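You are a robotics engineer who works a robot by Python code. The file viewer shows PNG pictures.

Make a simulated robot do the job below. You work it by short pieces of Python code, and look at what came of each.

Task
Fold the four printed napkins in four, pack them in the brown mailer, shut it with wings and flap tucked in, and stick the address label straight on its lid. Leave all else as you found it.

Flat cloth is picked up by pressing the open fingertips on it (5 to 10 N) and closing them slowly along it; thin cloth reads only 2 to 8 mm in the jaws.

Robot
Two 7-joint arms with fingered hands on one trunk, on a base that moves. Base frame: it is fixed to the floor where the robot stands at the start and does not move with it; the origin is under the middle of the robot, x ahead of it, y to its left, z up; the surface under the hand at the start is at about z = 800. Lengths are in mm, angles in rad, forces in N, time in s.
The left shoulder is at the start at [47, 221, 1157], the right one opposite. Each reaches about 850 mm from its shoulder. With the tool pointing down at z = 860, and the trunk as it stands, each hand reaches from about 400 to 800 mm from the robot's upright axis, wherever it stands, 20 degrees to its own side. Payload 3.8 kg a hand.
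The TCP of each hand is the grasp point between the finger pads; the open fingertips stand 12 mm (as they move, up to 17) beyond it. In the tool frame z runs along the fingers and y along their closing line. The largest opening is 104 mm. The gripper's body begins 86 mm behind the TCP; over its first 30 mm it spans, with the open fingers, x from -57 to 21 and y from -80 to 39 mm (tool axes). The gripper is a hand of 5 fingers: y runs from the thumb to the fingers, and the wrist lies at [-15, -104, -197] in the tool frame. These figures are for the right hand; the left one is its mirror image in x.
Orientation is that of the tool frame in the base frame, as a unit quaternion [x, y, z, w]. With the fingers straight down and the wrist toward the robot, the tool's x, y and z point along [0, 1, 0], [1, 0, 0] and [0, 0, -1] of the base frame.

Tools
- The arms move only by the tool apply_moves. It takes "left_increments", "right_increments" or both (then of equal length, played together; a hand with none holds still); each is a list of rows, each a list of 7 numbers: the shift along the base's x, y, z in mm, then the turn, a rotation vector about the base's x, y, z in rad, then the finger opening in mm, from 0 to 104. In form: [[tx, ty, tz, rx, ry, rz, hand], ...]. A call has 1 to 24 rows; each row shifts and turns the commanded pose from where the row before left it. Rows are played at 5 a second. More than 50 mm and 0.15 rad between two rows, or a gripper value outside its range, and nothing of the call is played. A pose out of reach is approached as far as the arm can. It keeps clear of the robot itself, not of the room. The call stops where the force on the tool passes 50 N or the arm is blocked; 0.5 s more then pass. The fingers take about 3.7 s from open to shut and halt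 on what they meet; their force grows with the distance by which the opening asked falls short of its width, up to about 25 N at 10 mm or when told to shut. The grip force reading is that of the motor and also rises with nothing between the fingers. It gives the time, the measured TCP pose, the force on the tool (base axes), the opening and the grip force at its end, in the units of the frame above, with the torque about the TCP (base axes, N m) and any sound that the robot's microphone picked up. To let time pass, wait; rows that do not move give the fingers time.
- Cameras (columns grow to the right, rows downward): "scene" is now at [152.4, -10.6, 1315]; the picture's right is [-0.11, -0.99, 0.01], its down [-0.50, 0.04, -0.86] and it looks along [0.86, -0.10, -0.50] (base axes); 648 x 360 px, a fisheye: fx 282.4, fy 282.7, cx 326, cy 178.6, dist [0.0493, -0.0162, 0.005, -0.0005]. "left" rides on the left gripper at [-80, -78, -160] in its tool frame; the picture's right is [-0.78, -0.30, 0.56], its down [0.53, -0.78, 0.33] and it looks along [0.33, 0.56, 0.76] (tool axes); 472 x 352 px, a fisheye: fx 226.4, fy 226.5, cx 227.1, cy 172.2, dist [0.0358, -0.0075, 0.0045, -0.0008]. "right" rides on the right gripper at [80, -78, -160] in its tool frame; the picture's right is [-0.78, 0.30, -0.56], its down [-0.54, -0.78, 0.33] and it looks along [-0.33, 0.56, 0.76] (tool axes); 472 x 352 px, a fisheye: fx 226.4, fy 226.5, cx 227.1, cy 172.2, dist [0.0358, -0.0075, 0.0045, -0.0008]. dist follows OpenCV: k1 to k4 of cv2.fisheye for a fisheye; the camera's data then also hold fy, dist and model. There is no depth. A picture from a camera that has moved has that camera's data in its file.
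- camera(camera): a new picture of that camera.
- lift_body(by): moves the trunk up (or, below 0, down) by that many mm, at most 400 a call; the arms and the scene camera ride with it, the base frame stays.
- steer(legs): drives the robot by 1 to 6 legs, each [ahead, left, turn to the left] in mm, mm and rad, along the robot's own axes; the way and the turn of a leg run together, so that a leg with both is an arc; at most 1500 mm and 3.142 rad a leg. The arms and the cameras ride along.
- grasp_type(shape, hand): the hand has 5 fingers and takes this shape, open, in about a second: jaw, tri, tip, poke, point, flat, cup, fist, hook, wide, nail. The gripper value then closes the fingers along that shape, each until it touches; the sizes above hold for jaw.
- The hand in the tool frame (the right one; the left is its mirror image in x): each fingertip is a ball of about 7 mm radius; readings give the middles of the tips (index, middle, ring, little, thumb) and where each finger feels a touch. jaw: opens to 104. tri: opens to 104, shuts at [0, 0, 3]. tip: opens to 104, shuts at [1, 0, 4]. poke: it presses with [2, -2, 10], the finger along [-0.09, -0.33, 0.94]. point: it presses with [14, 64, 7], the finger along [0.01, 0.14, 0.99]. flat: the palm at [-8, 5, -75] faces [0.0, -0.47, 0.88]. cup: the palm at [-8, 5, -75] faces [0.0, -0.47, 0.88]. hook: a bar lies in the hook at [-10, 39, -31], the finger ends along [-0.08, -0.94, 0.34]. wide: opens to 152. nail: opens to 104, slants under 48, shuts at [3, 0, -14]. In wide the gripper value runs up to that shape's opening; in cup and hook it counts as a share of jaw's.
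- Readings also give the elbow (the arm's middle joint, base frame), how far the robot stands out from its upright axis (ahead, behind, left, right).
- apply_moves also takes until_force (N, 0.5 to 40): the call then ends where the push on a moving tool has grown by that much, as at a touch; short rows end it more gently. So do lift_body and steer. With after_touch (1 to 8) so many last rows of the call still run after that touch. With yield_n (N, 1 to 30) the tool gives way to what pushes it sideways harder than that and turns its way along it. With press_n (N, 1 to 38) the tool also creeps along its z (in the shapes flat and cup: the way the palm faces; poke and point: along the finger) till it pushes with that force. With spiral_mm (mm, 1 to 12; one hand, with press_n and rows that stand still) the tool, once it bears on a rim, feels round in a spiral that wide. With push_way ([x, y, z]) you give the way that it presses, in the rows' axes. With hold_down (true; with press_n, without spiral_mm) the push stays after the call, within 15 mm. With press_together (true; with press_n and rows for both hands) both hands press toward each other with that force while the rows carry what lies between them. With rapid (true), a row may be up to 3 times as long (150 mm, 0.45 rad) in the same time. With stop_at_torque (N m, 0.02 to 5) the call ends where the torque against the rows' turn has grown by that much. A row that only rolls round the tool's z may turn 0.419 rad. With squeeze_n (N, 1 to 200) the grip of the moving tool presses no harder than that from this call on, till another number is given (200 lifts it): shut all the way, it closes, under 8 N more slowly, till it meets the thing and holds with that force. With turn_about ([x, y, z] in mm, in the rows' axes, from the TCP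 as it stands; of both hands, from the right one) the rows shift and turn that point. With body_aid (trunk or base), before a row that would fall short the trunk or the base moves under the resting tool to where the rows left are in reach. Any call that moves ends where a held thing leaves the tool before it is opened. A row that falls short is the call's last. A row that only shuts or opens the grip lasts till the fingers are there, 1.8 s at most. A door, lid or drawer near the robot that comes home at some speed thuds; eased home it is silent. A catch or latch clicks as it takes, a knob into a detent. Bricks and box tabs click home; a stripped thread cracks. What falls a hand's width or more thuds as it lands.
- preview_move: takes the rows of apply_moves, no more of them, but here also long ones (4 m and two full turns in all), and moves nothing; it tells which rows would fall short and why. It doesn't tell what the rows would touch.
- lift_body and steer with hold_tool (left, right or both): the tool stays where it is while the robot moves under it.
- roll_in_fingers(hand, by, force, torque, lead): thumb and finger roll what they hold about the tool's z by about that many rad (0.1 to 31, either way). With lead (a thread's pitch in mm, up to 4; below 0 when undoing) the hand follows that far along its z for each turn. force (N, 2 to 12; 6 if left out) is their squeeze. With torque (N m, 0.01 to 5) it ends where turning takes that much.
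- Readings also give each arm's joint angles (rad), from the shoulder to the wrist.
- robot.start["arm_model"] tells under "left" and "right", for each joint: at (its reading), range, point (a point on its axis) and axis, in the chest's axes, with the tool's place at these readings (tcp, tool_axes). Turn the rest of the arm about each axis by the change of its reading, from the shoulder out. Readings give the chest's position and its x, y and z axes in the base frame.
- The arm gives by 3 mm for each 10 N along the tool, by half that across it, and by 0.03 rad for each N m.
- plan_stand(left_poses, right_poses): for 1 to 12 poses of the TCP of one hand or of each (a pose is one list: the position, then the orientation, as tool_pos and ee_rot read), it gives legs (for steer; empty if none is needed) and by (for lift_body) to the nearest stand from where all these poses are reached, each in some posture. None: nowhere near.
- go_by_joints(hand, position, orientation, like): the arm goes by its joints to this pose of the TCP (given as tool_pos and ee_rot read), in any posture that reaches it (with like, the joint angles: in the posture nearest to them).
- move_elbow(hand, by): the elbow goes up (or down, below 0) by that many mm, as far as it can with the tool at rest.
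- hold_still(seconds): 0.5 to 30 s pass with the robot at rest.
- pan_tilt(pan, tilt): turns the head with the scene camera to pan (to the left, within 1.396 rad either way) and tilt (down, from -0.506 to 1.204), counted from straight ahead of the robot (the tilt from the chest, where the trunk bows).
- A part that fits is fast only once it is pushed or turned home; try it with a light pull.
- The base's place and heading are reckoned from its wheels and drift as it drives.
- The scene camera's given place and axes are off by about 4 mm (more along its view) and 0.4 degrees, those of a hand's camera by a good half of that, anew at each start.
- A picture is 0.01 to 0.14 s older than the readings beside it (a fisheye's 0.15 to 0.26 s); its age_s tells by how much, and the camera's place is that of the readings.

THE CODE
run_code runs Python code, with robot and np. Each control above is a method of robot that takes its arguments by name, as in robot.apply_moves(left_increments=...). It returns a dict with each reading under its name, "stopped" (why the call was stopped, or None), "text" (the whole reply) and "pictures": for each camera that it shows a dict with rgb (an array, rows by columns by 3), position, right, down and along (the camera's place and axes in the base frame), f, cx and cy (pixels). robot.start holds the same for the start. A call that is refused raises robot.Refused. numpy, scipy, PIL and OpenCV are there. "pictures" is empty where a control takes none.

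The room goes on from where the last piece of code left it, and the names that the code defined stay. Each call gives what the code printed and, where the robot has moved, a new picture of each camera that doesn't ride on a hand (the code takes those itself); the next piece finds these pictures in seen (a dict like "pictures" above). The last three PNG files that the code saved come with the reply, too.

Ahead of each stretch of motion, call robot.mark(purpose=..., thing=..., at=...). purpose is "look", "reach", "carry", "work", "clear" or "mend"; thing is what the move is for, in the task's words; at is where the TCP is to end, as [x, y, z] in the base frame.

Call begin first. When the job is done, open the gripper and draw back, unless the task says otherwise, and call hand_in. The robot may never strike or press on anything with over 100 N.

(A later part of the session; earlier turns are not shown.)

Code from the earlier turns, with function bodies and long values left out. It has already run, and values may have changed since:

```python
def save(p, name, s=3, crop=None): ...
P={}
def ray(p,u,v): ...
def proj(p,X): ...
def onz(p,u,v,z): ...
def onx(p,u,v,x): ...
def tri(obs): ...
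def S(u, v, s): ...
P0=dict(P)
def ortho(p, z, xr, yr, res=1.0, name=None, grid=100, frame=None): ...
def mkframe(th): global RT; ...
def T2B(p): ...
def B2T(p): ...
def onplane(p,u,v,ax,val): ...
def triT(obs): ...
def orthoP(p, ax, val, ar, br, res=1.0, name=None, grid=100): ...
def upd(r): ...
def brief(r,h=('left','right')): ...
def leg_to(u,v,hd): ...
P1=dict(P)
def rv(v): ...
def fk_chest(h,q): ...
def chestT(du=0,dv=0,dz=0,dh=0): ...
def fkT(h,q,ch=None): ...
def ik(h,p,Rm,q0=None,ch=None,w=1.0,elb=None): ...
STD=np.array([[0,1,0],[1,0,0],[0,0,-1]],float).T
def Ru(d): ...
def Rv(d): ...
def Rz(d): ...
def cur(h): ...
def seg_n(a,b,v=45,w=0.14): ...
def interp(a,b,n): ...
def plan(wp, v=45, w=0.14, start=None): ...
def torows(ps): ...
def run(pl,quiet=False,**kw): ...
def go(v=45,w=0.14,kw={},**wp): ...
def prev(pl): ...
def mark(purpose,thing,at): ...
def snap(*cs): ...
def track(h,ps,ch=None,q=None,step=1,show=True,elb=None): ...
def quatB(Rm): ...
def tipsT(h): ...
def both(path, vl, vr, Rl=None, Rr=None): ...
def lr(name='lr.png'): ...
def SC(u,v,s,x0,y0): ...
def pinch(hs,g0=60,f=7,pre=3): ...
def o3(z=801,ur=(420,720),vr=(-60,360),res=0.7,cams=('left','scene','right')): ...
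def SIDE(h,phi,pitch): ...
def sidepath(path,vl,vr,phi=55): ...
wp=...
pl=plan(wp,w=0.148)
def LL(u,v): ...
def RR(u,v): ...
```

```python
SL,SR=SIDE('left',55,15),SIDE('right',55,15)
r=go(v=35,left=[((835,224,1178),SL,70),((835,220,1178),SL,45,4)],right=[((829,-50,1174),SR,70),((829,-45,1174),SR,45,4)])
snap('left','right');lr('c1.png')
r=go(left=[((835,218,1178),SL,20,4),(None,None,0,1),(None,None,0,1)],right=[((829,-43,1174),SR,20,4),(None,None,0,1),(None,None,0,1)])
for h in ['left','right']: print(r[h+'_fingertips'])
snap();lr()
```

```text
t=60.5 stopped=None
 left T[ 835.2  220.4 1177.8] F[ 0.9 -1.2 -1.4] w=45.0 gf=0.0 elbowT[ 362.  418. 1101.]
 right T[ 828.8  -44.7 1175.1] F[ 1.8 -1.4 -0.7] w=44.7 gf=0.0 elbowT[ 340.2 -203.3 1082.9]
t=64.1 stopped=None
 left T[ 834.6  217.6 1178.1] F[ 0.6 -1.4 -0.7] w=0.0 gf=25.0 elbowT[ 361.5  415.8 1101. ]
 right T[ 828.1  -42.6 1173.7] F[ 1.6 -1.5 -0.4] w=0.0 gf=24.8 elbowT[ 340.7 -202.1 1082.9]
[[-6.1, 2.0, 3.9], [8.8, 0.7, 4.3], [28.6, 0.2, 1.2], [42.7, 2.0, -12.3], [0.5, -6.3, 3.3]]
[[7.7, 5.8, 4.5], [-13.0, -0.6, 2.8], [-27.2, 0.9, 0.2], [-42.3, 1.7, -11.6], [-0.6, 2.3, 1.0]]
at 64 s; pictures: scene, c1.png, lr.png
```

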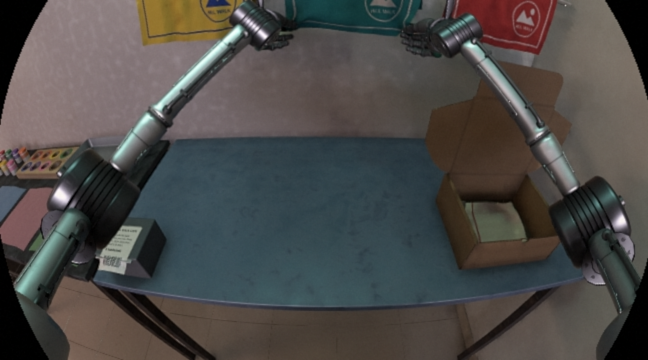

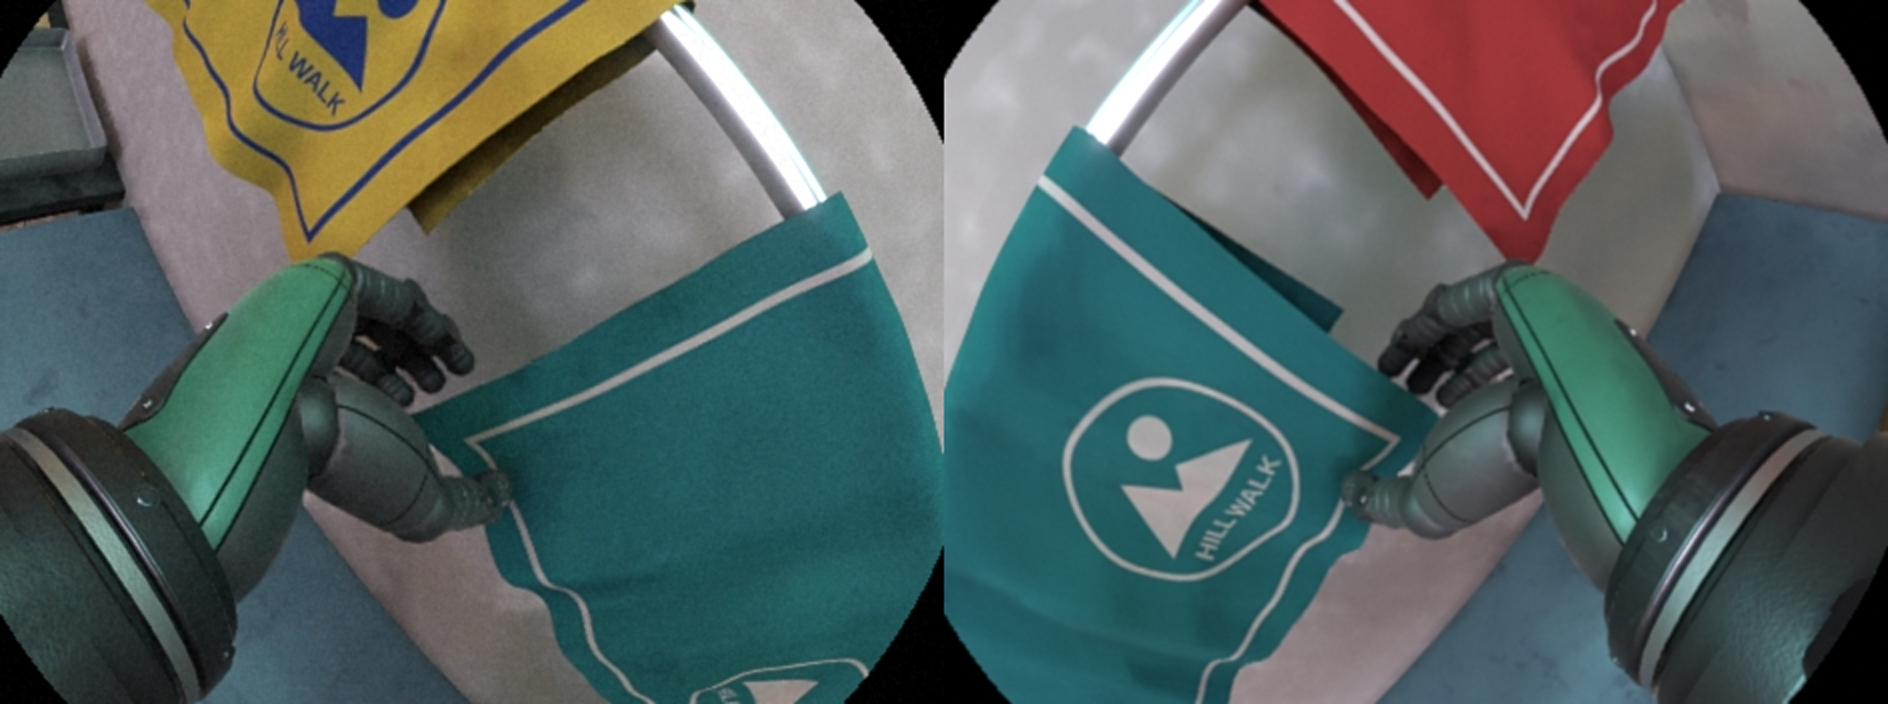

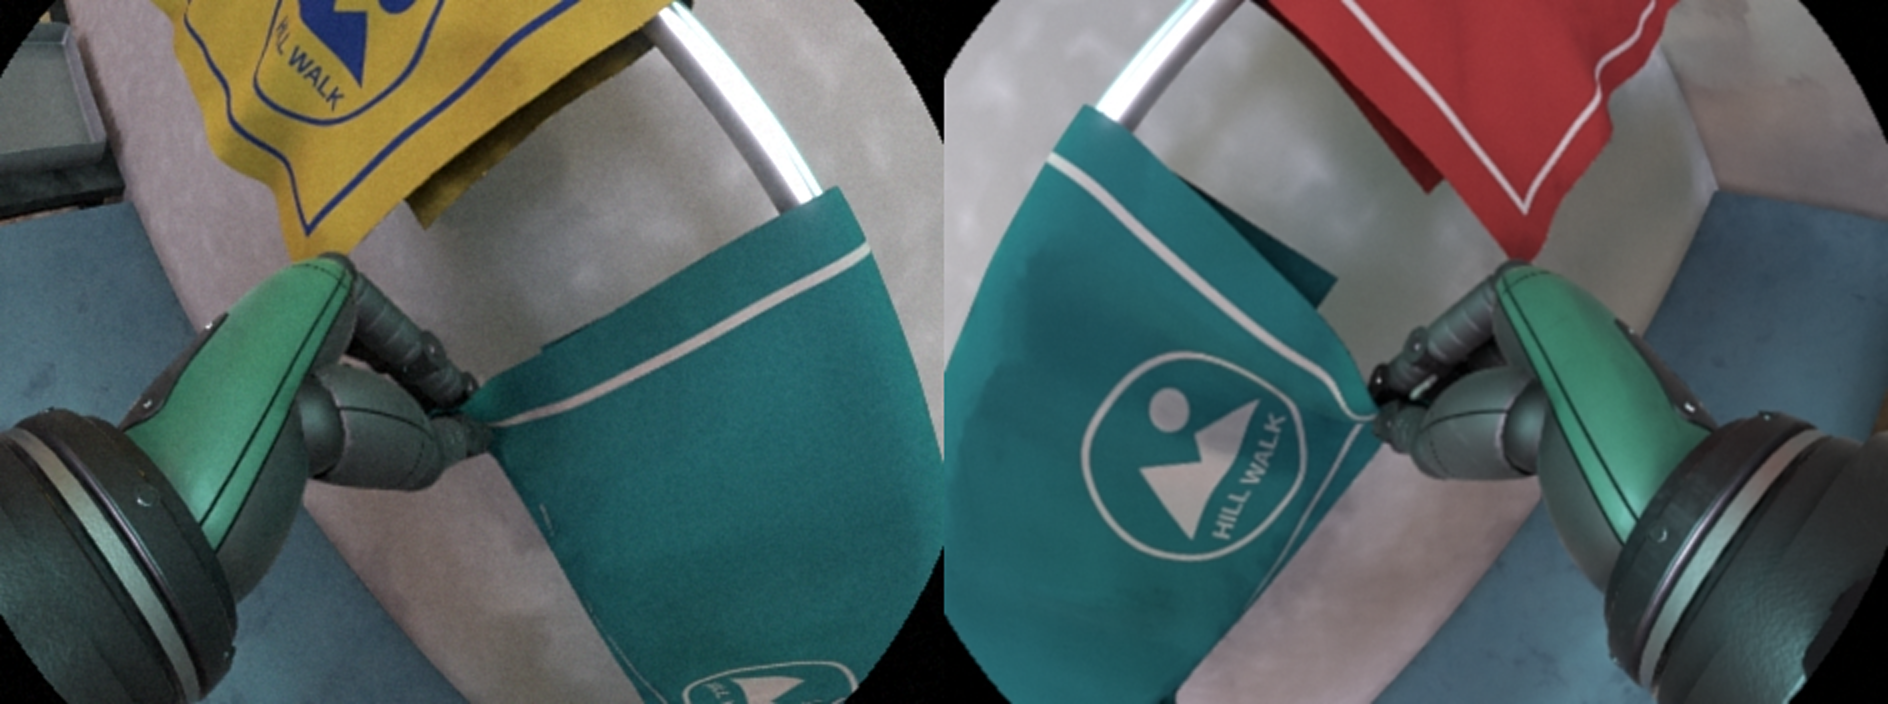

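```python
def sp(path,half=130.5,phi=55):
    # path: (u,vc,z,pitch,grip,n)
    return {h:[((u,vc+s*half,z),SIDE(h,phi,t),g,n) for u,vc,z,t,g,n in path] for h,s in (('left',1),('right',-1))}
mark('carry','teal napkin',(540,10,1150))
pl=plan(sp([(765,92,1190,28,0,3),(690,105,1210,42,0,3)]),v=30)
r=run(pl)
snap();lr('c1.png')
pl=plan(sp([(600,125,1210,54,0,3),(545,140,1160,64,0,3)]),v=30)
rr=prev(pl)
```

```text
t=66.8 stopped=None
 left T[ 690.   235.1 1211. ] F[ 0.9 -1.7 -0.3] w=0.0 gf=24.9 elbowT[ 356.8  450.4 1131. ]
 right T[ 690.6  -25.6 1210.2] F[ 1.4 -0.4 -0.7] w=0.0 gf=24.9 elbowT[ 339.3 -220.8 1124.9]
7 rows: every row is in reach
left fingertips at the last pose, as now bent (base frame): [[613.0, 52.0, 1158.0], [598.0, 55.0, 1152.0], [583.0, 63.0, 1147.0], [570.0, 78.0, 1149.0], [604.0, 50.0, 1159.0]]
right fingertips at the last pose, as now bent (base frame): [[521.0, -196.0, 1156.0], [502.0, -183.0, 1152.0], [489.0, -180.0, 1148.0], [469.0, -182.0, 1149.0], [511.0, -191.0, 1157.0]]
at 67 s; pictures: scene, c1.png
```

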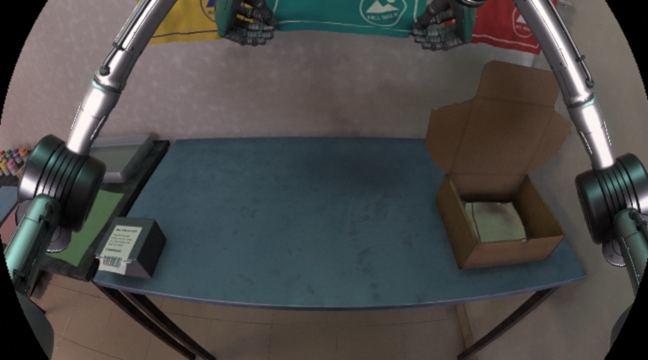

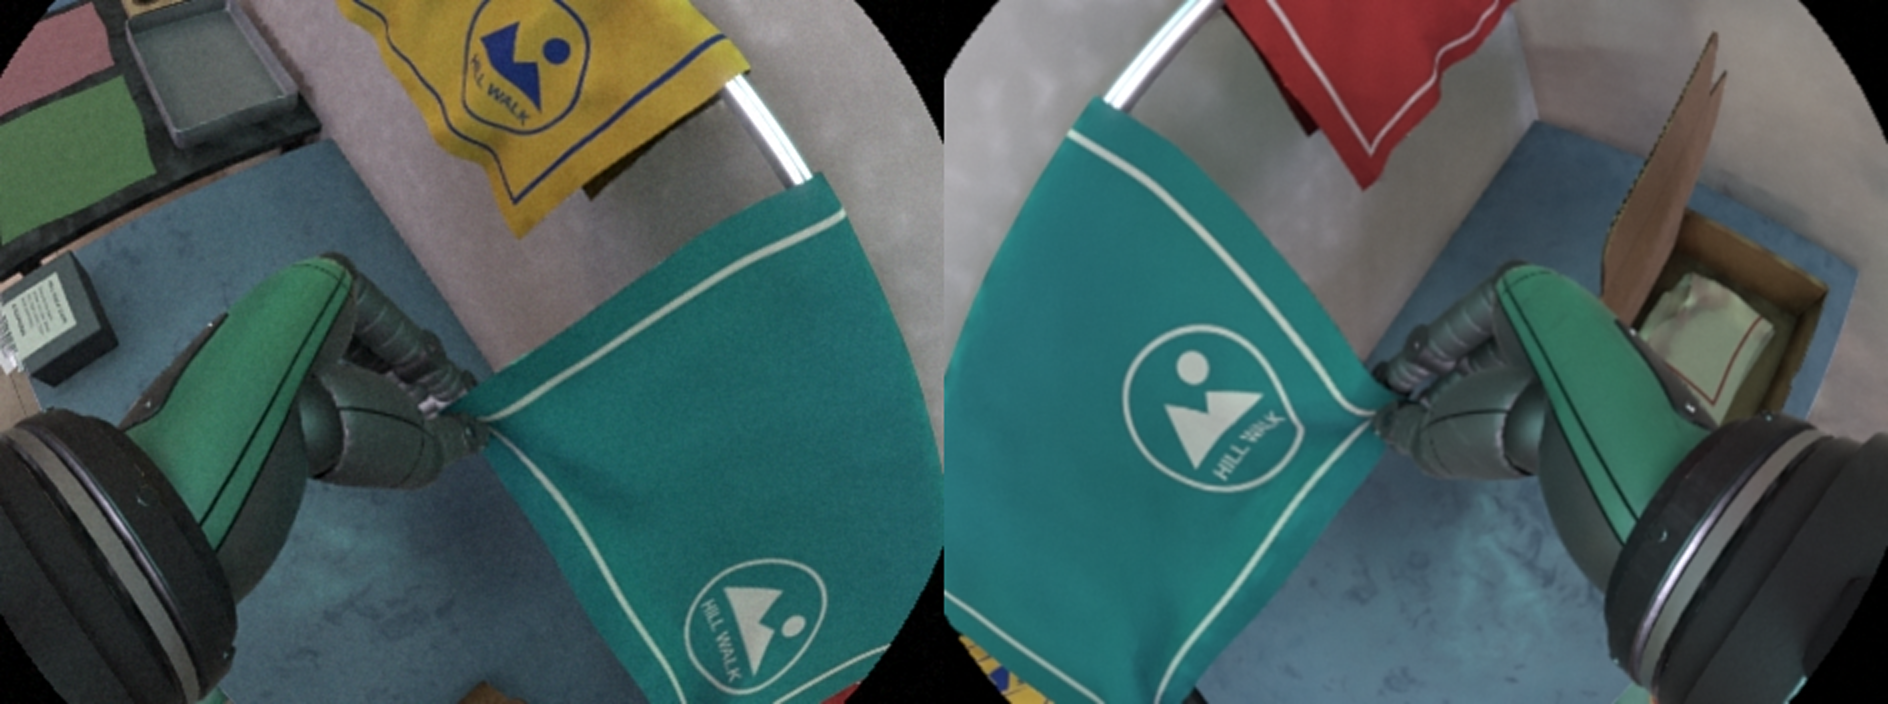

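```python
r=run(pl)
snap();lr();save(P['scene'],'scene.png',4,(170,0,490,320))
```

```text
t=69.3 stopped=None
 left T[ 545.4  270.6 1159.3] F[ 0.7 -1.7 -0.7] w=0.0 gf=24.9 elbowT[ 302.7  545.2 1177. ]
 right T[ 545.     9.6 1159.4] F[ 1.1  0.4 -0.7] w=0.0 gf=24.9 elbowT[ 307.3 -271.  1182. ]
at 70 s; pictures: scene, lr.png, scene.png
```

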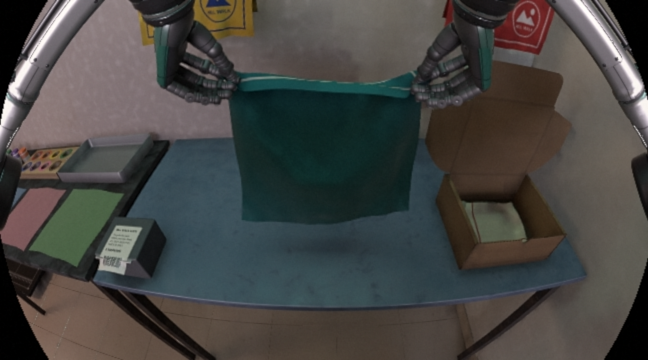

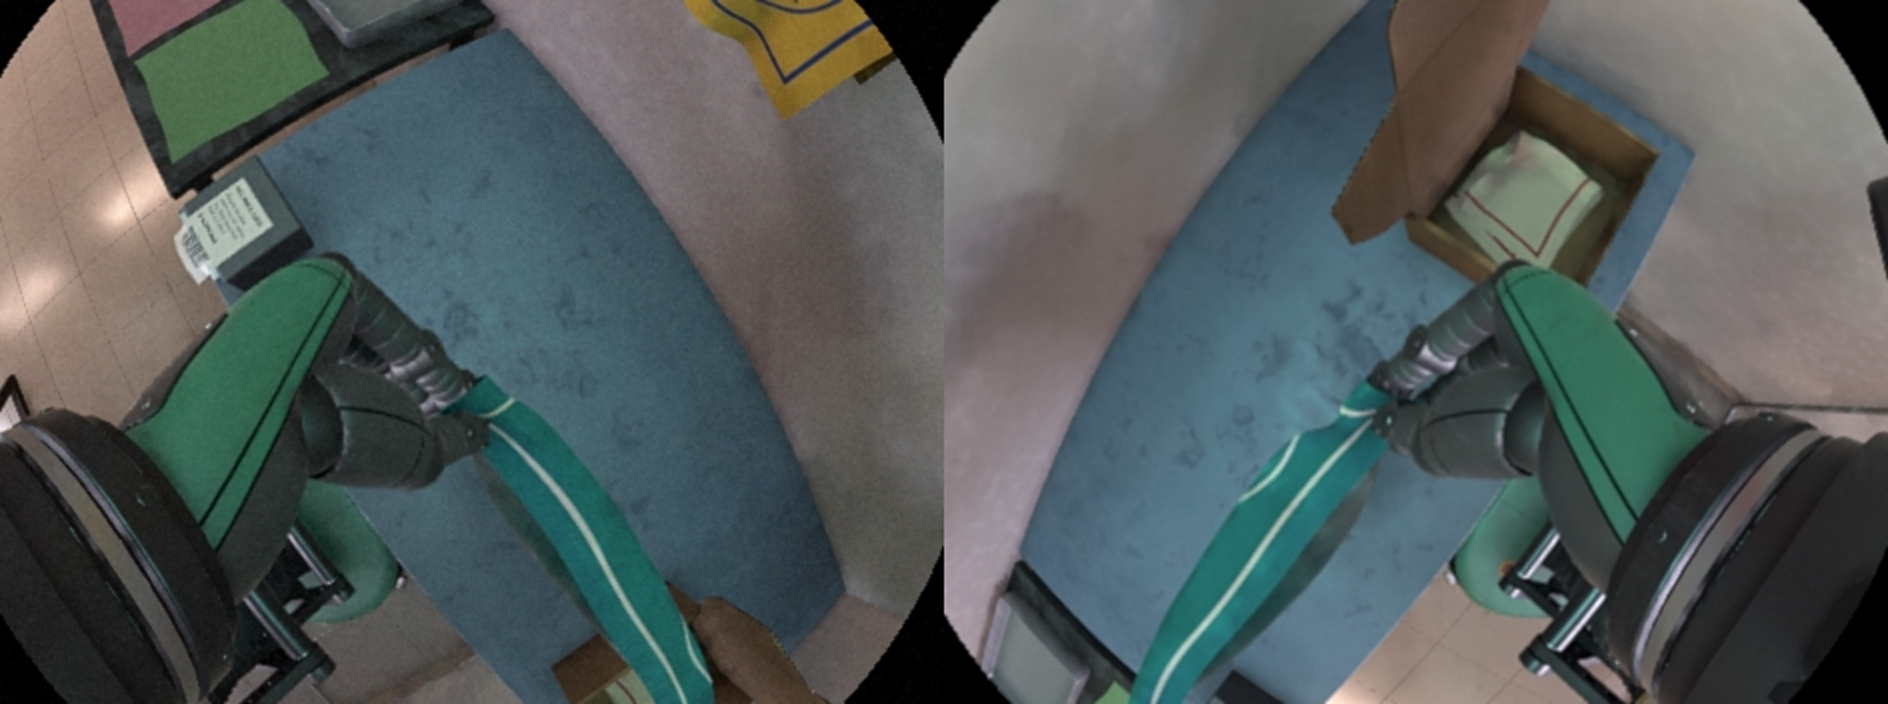

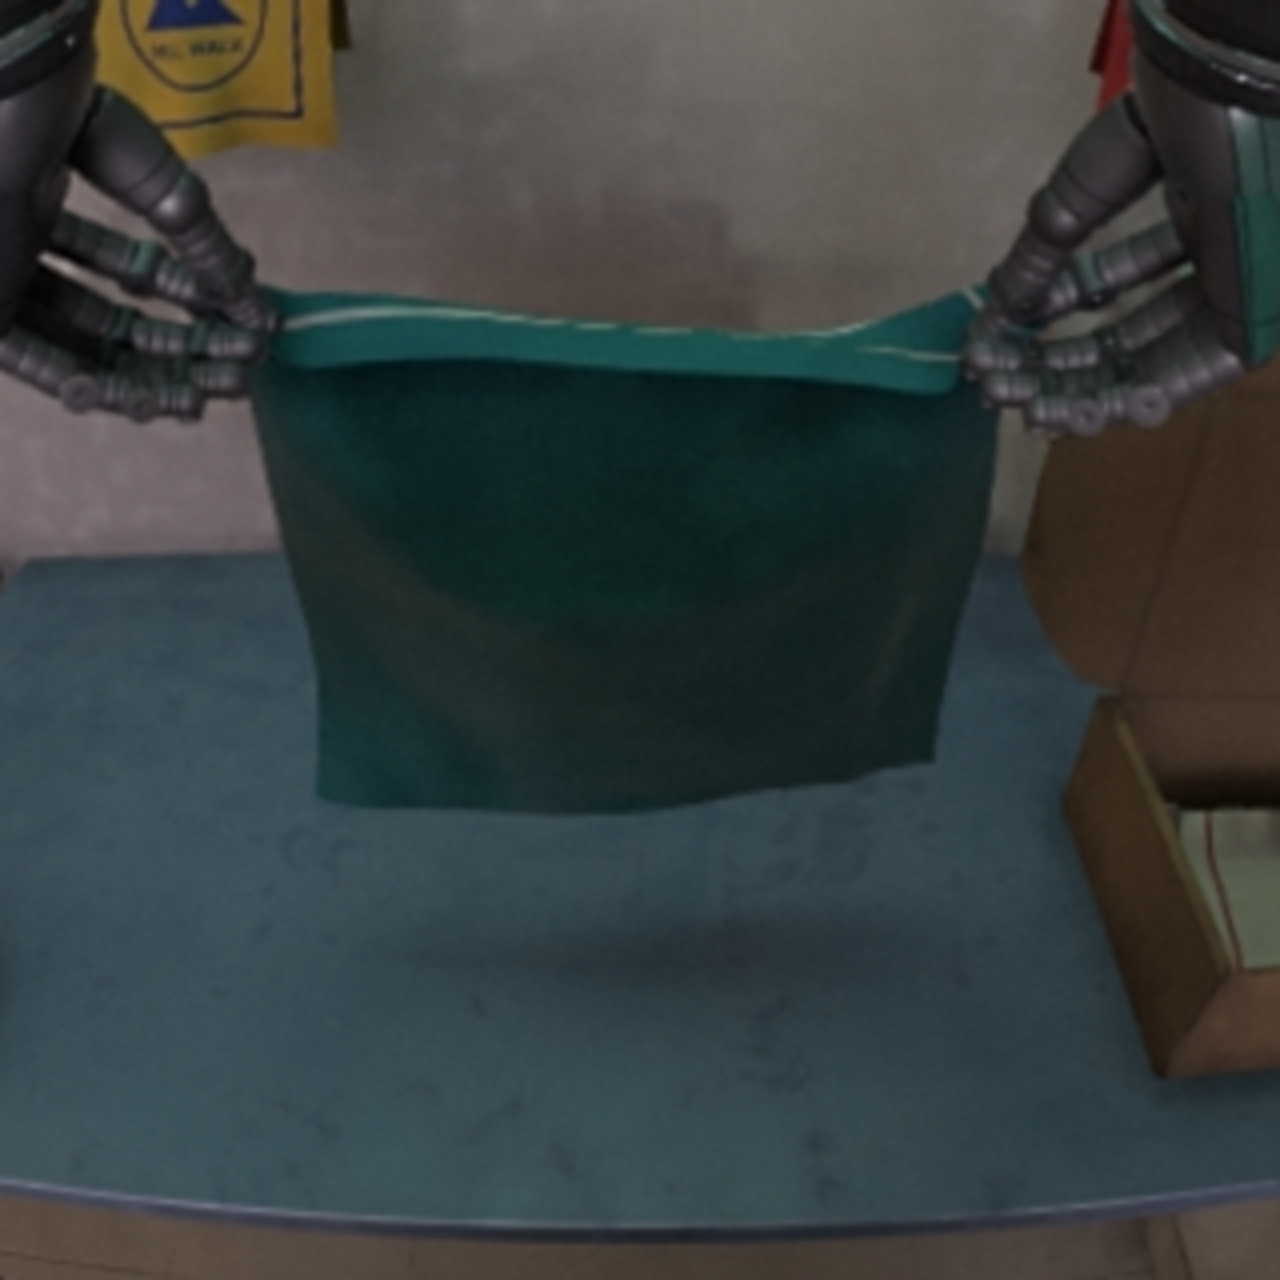

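```python
sc=P['scene']
for uv in [(318,798),(570,813),(934,762)]: print(onplane(sc,*SC(*uv,4,170,0),0,555))
mark('work','teal napkin',(505,8,830))
pl=plan(sp([(480,140,1108,70,0,3),(480,140,1085,72,0,2),(560,140,1012,82,0,4),(655,140,935,92,0,4),(640,140,928,93,0,1),(575,140,915,95,0,3),(535,140,878,95,0,2)],half=132),v=30)
rr=prev(pl)
if 'every row is in reach' in rr['text']:
    r=run(pl)
    snap();lr();save(P['scene'],'scene.png',5,(180,100,480,320));o3(800)
```

```text
[555.  282.4 921.9]
[555.  161.4 913.1]
[555.   -8.2 945.9]
20 rows: every row is in reach
left fingertips at the last pose, as now bent (base frame): [[602.0, 58.0, 873.0], [587.0, 61.0, 876.0], [571.0, 69.0, 880.0], [561.0, 83.0, 891.0], [595.0, 55.0, 879.0]]
right fingertips at the last pose, as now bent (base frame): [[507.0, -193.0, 868.0], [491.0, -180.0, 878.0], [476.0, -177.0, 881.0], [459.0, -180.0, 891.0], [499.0, -188.0, 876.0]]
t=74.0 stopped=None
 left T[534.  271.9 879.4] F[ 0.1 -2.  -0.1] w=0.0 gf=25.4 elbowT[ 307.1  533.9 1105.9]
 right T[533.4   8.6 878.8] F[ 0.6  1.8 -0.5] w=0.0 gf=25.0 elbowT[ 313.4 -258.8 1108.9]
at 74 s; pictures: scene, lr.png, scene.png, o1.png
```

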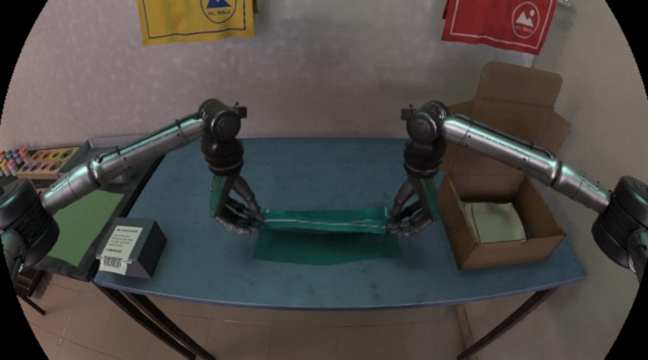

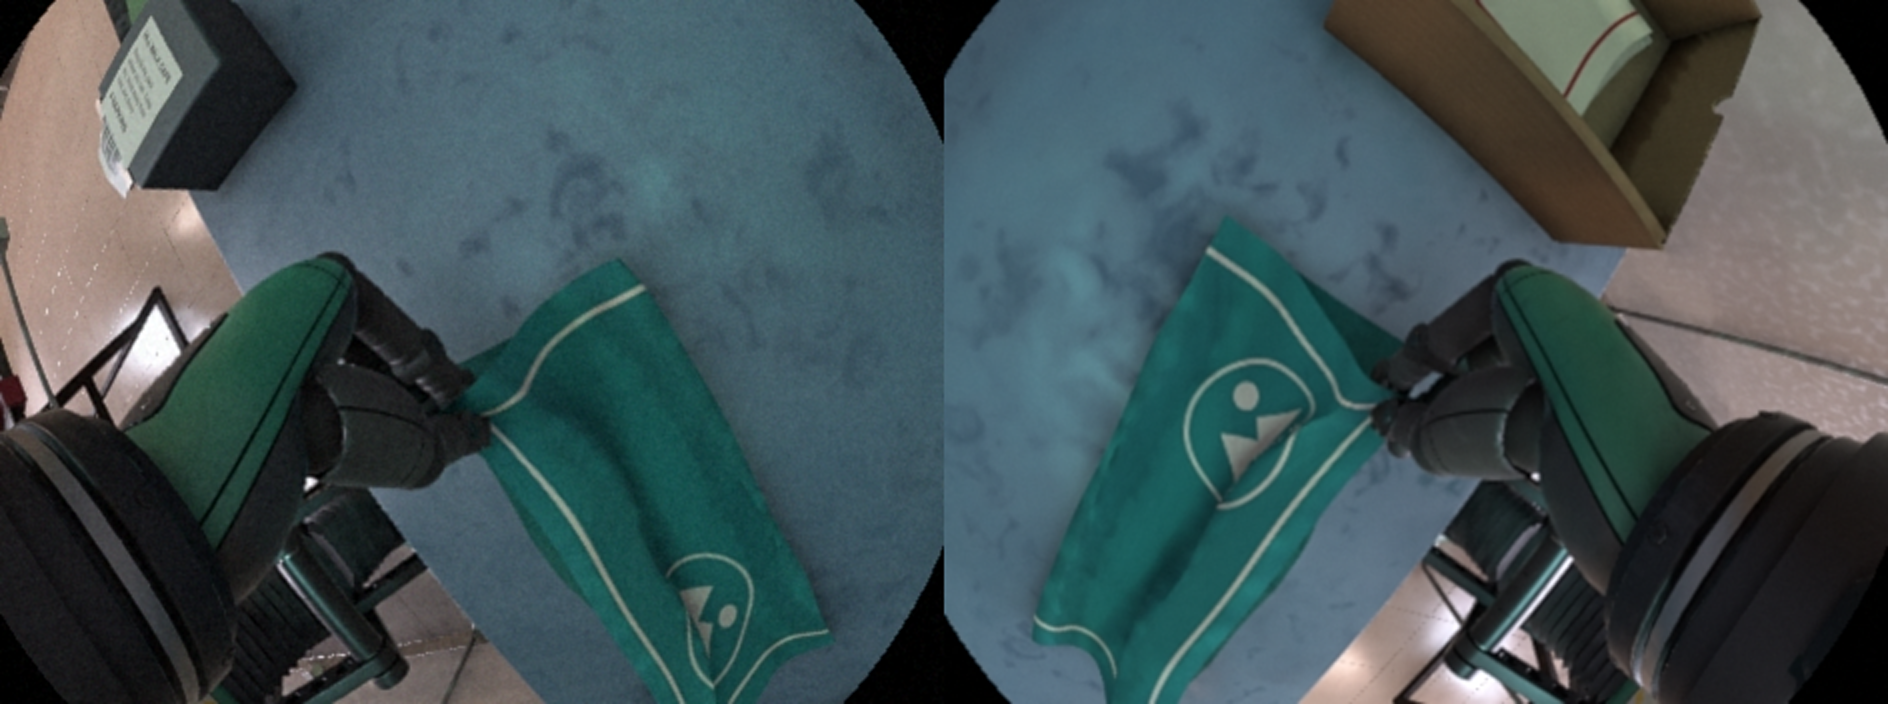

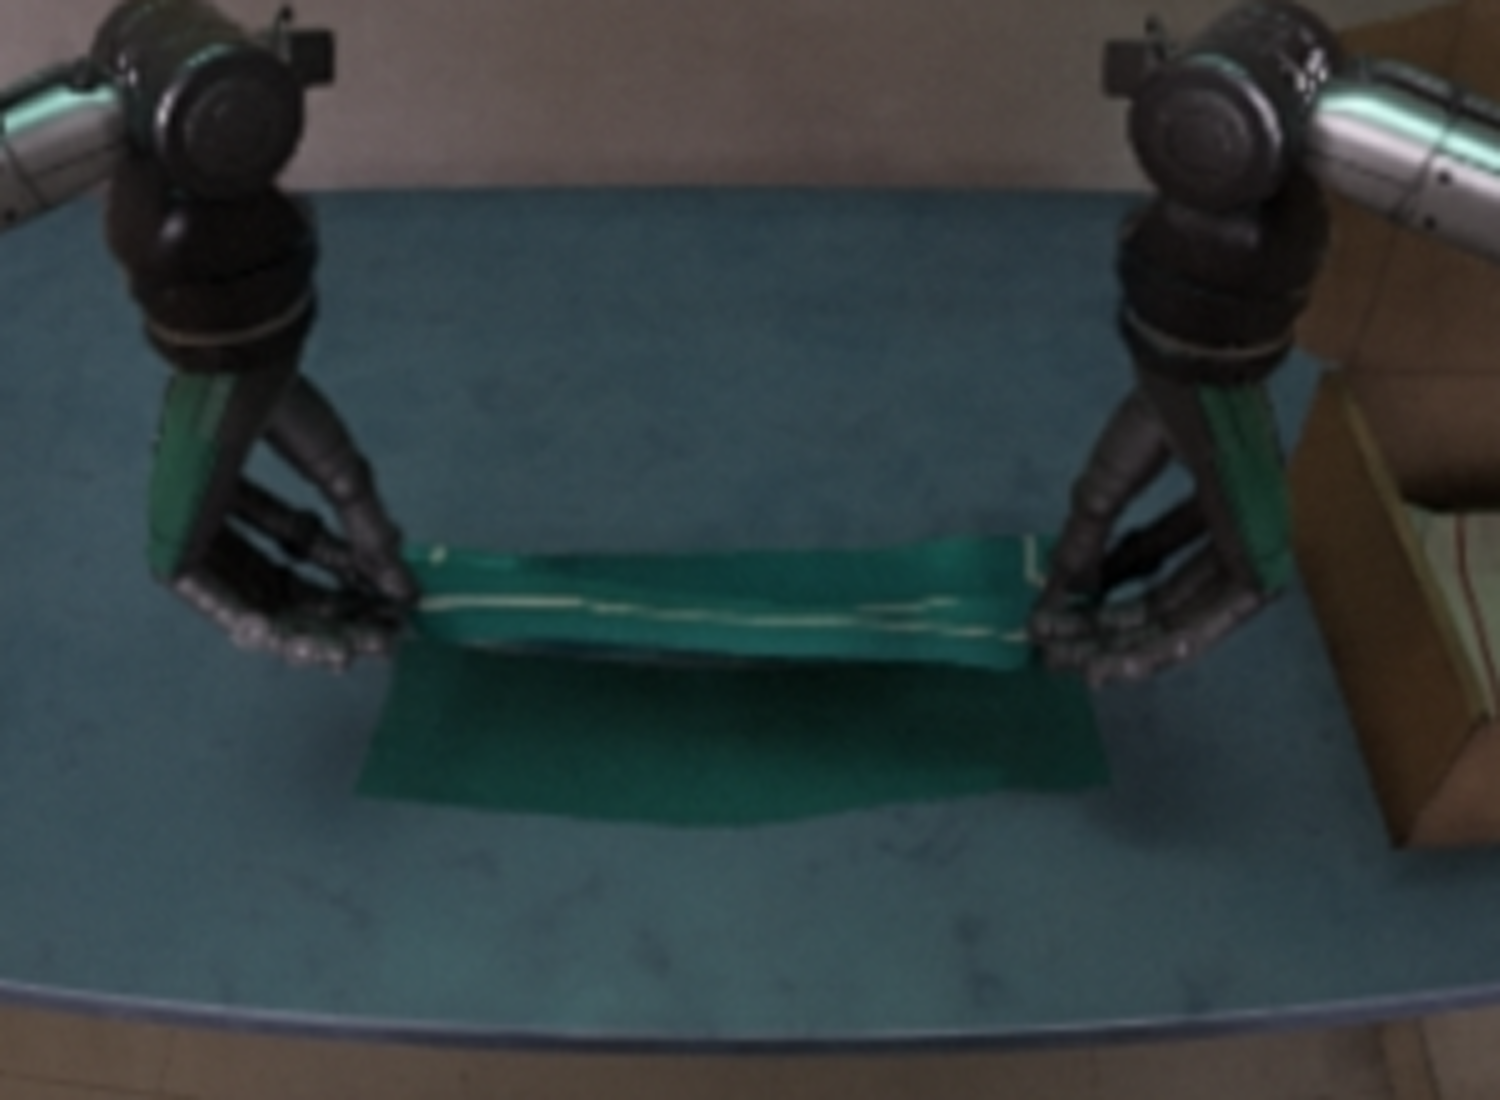

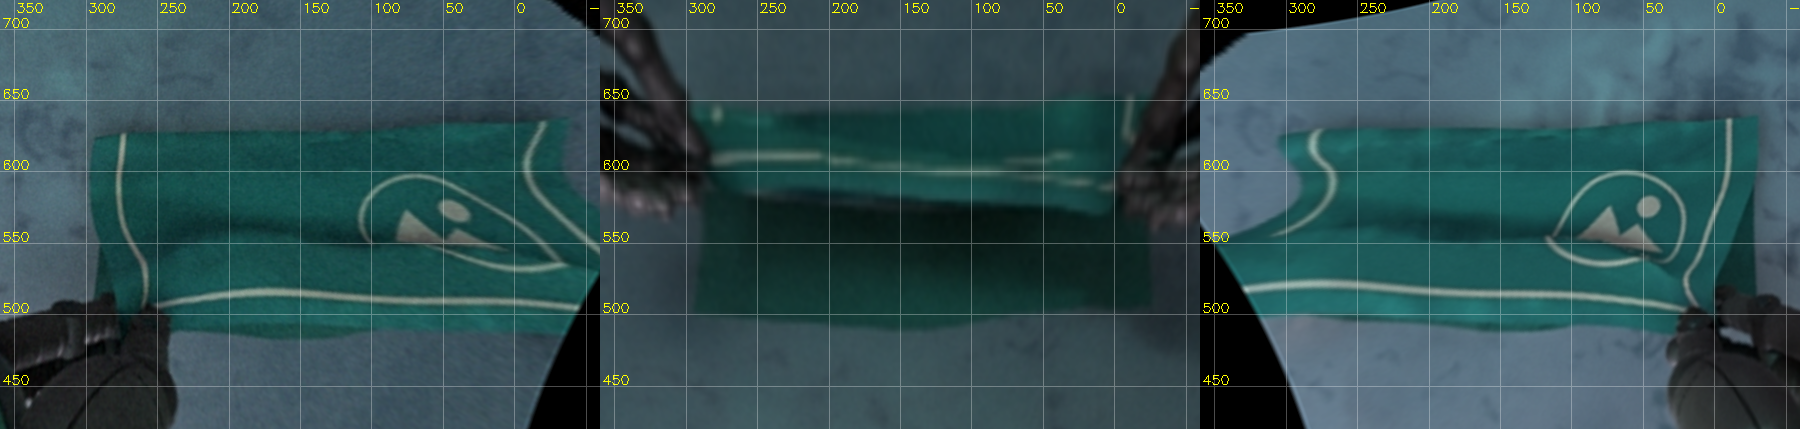

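```python
SL,SR=SIDE('left',55,95),SIDE('right',55,95)
r=go(v=20,left=[((518,266,855),SL,0),((511,263,829),SL,0)],right=[((519,3,855),SR,0),((513,0,829),SR,0)])
snap();lr();save(P['scene'],'scene.png',5,(180,100,480,320));o3(802)
```

```text
t=75.6 stopped=None
 left T[511.4 263.  828.5] F[ 0.1 -1.9  0. ] w=0.0 gf=25.2 elbowT[ 298.7  536.1 1084.9]
 right T[514.6  -0.5 828.9] F[ 0.7  1.7 -0.4] w=0.0 gf=24.5 elbowT[ 300.8 -270.3 1094. ]
at 76 s; pictures: scene, lr.png, scene.png, o1.png
```

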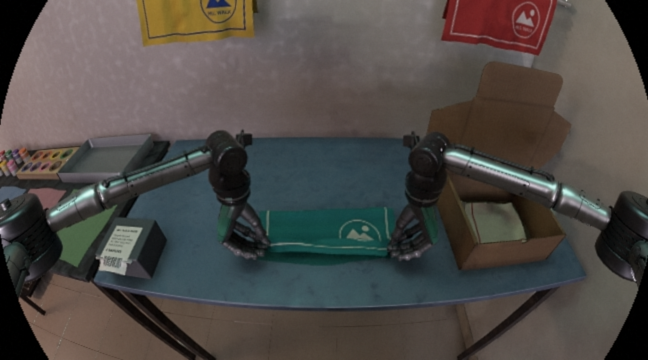

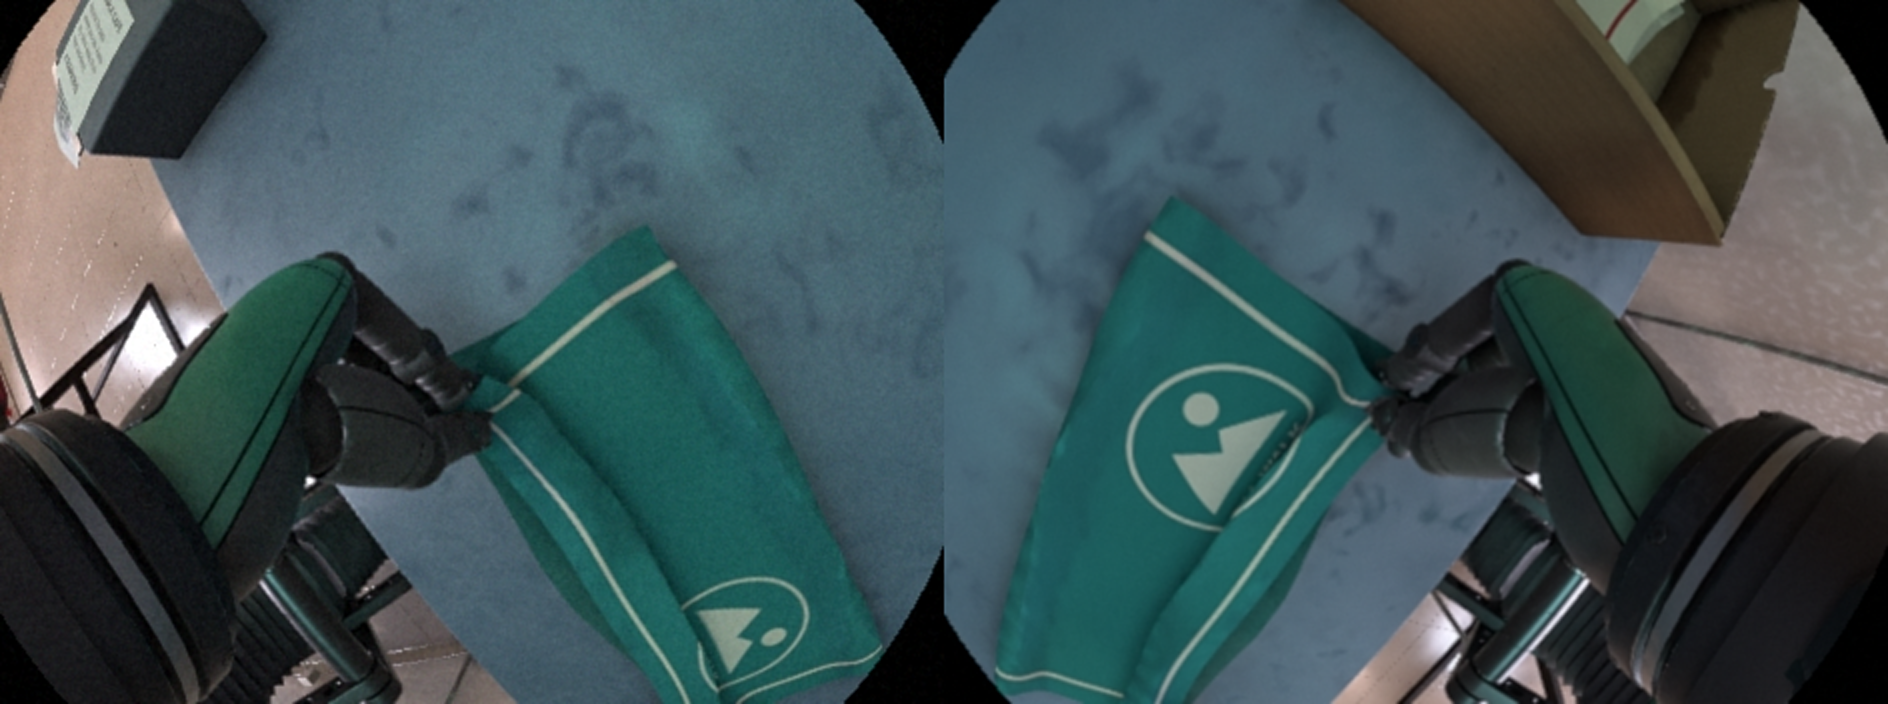

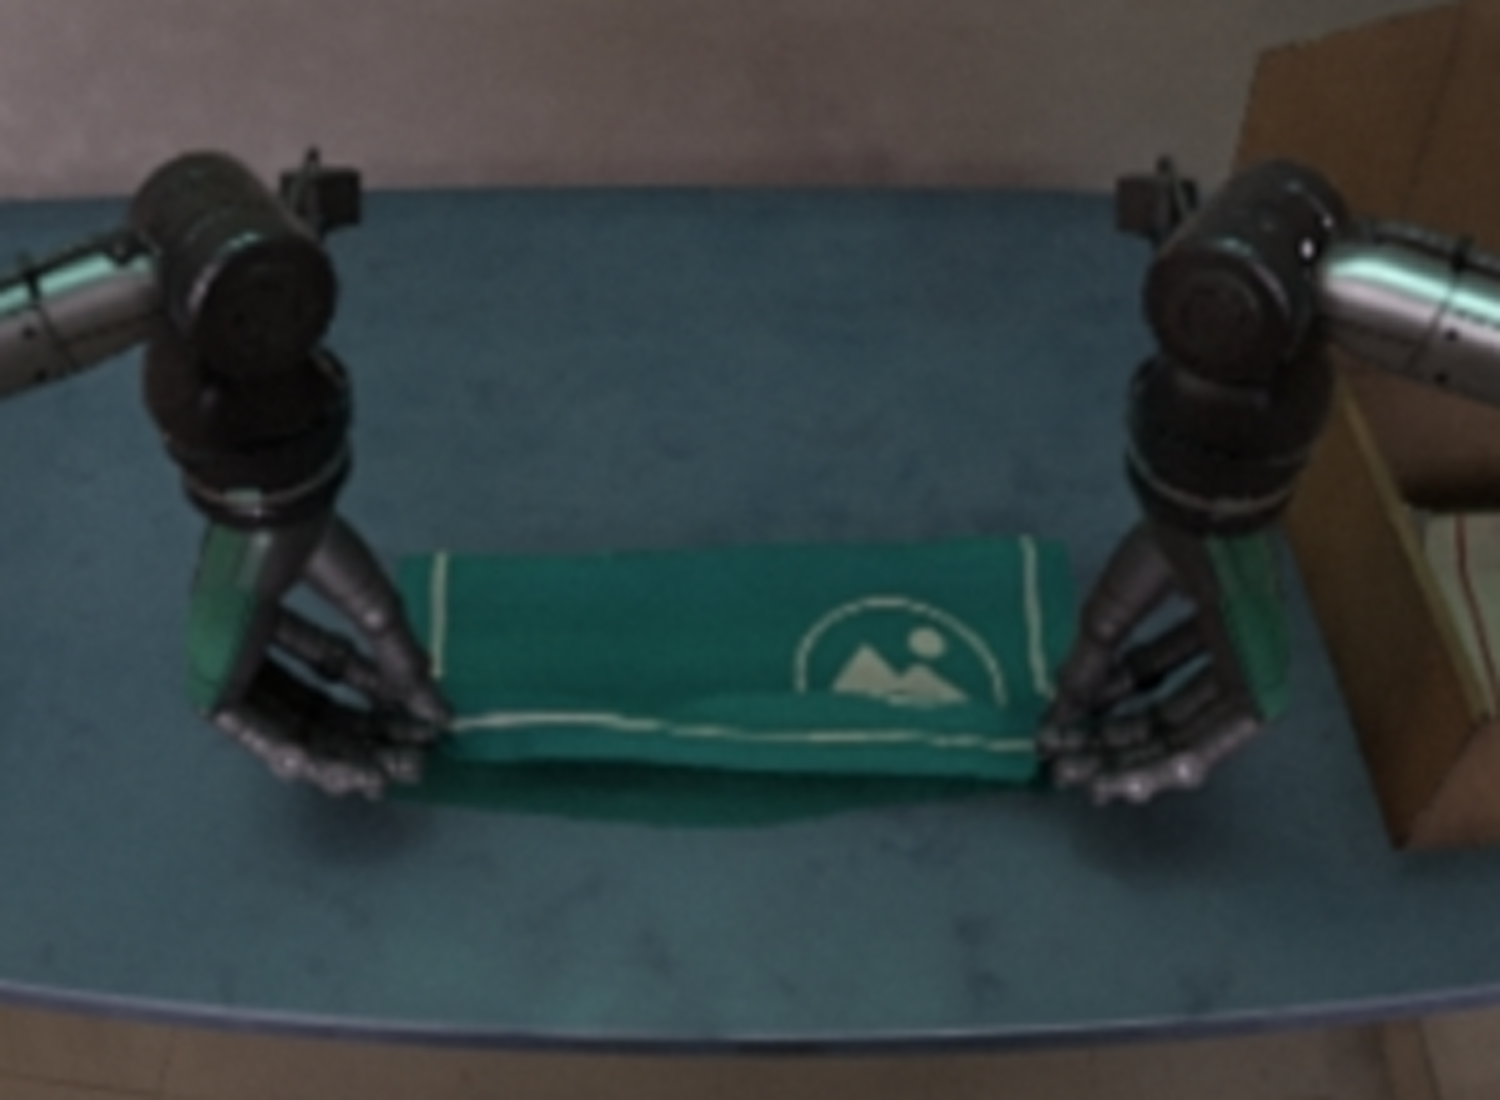

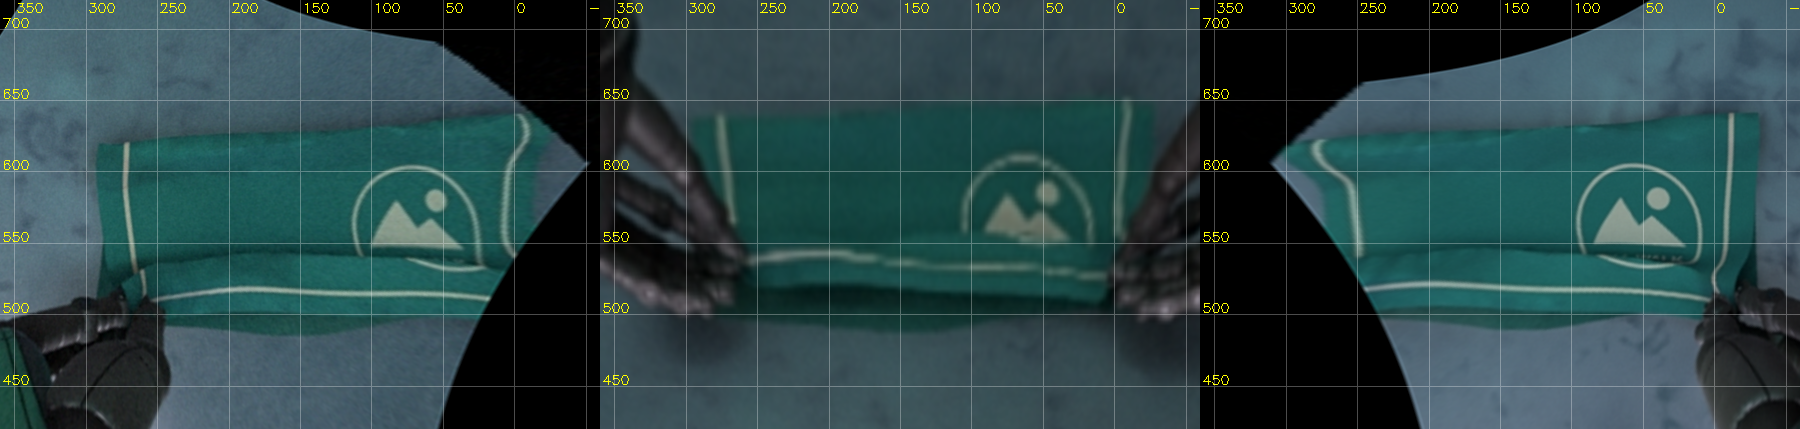

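```python
mark('work','teal napkin',(517,0,830))
pl=plan(sp([(550,132,900,95,0,3),(610,132,935,95,0,2),(655,132,918,95,0,2),(645,132,895,95,0,1),(580,132,868,95,0,3),(545,132,842,95,0,2),(517,132,829,95,0,2)],half=131.5),v=32)
r=run(pl)
snap();lr();o3(802)
```

```text
t=79.2 stopped=None
 left T[516.3 263.4 829.7] F[ 0.  -1.4 -0.3] w=0.0 gf=24.6 elbowT[ 301.3  535.  1085.9]
 right T[516.    0.6 829.1] F[ 1.1  1.2 -0.4] w=0.0 gf=24.8 elbowT[ 300.7 -270.2 1091.1]
at 79 s; pictures: scene, lr.png, o1.png
```

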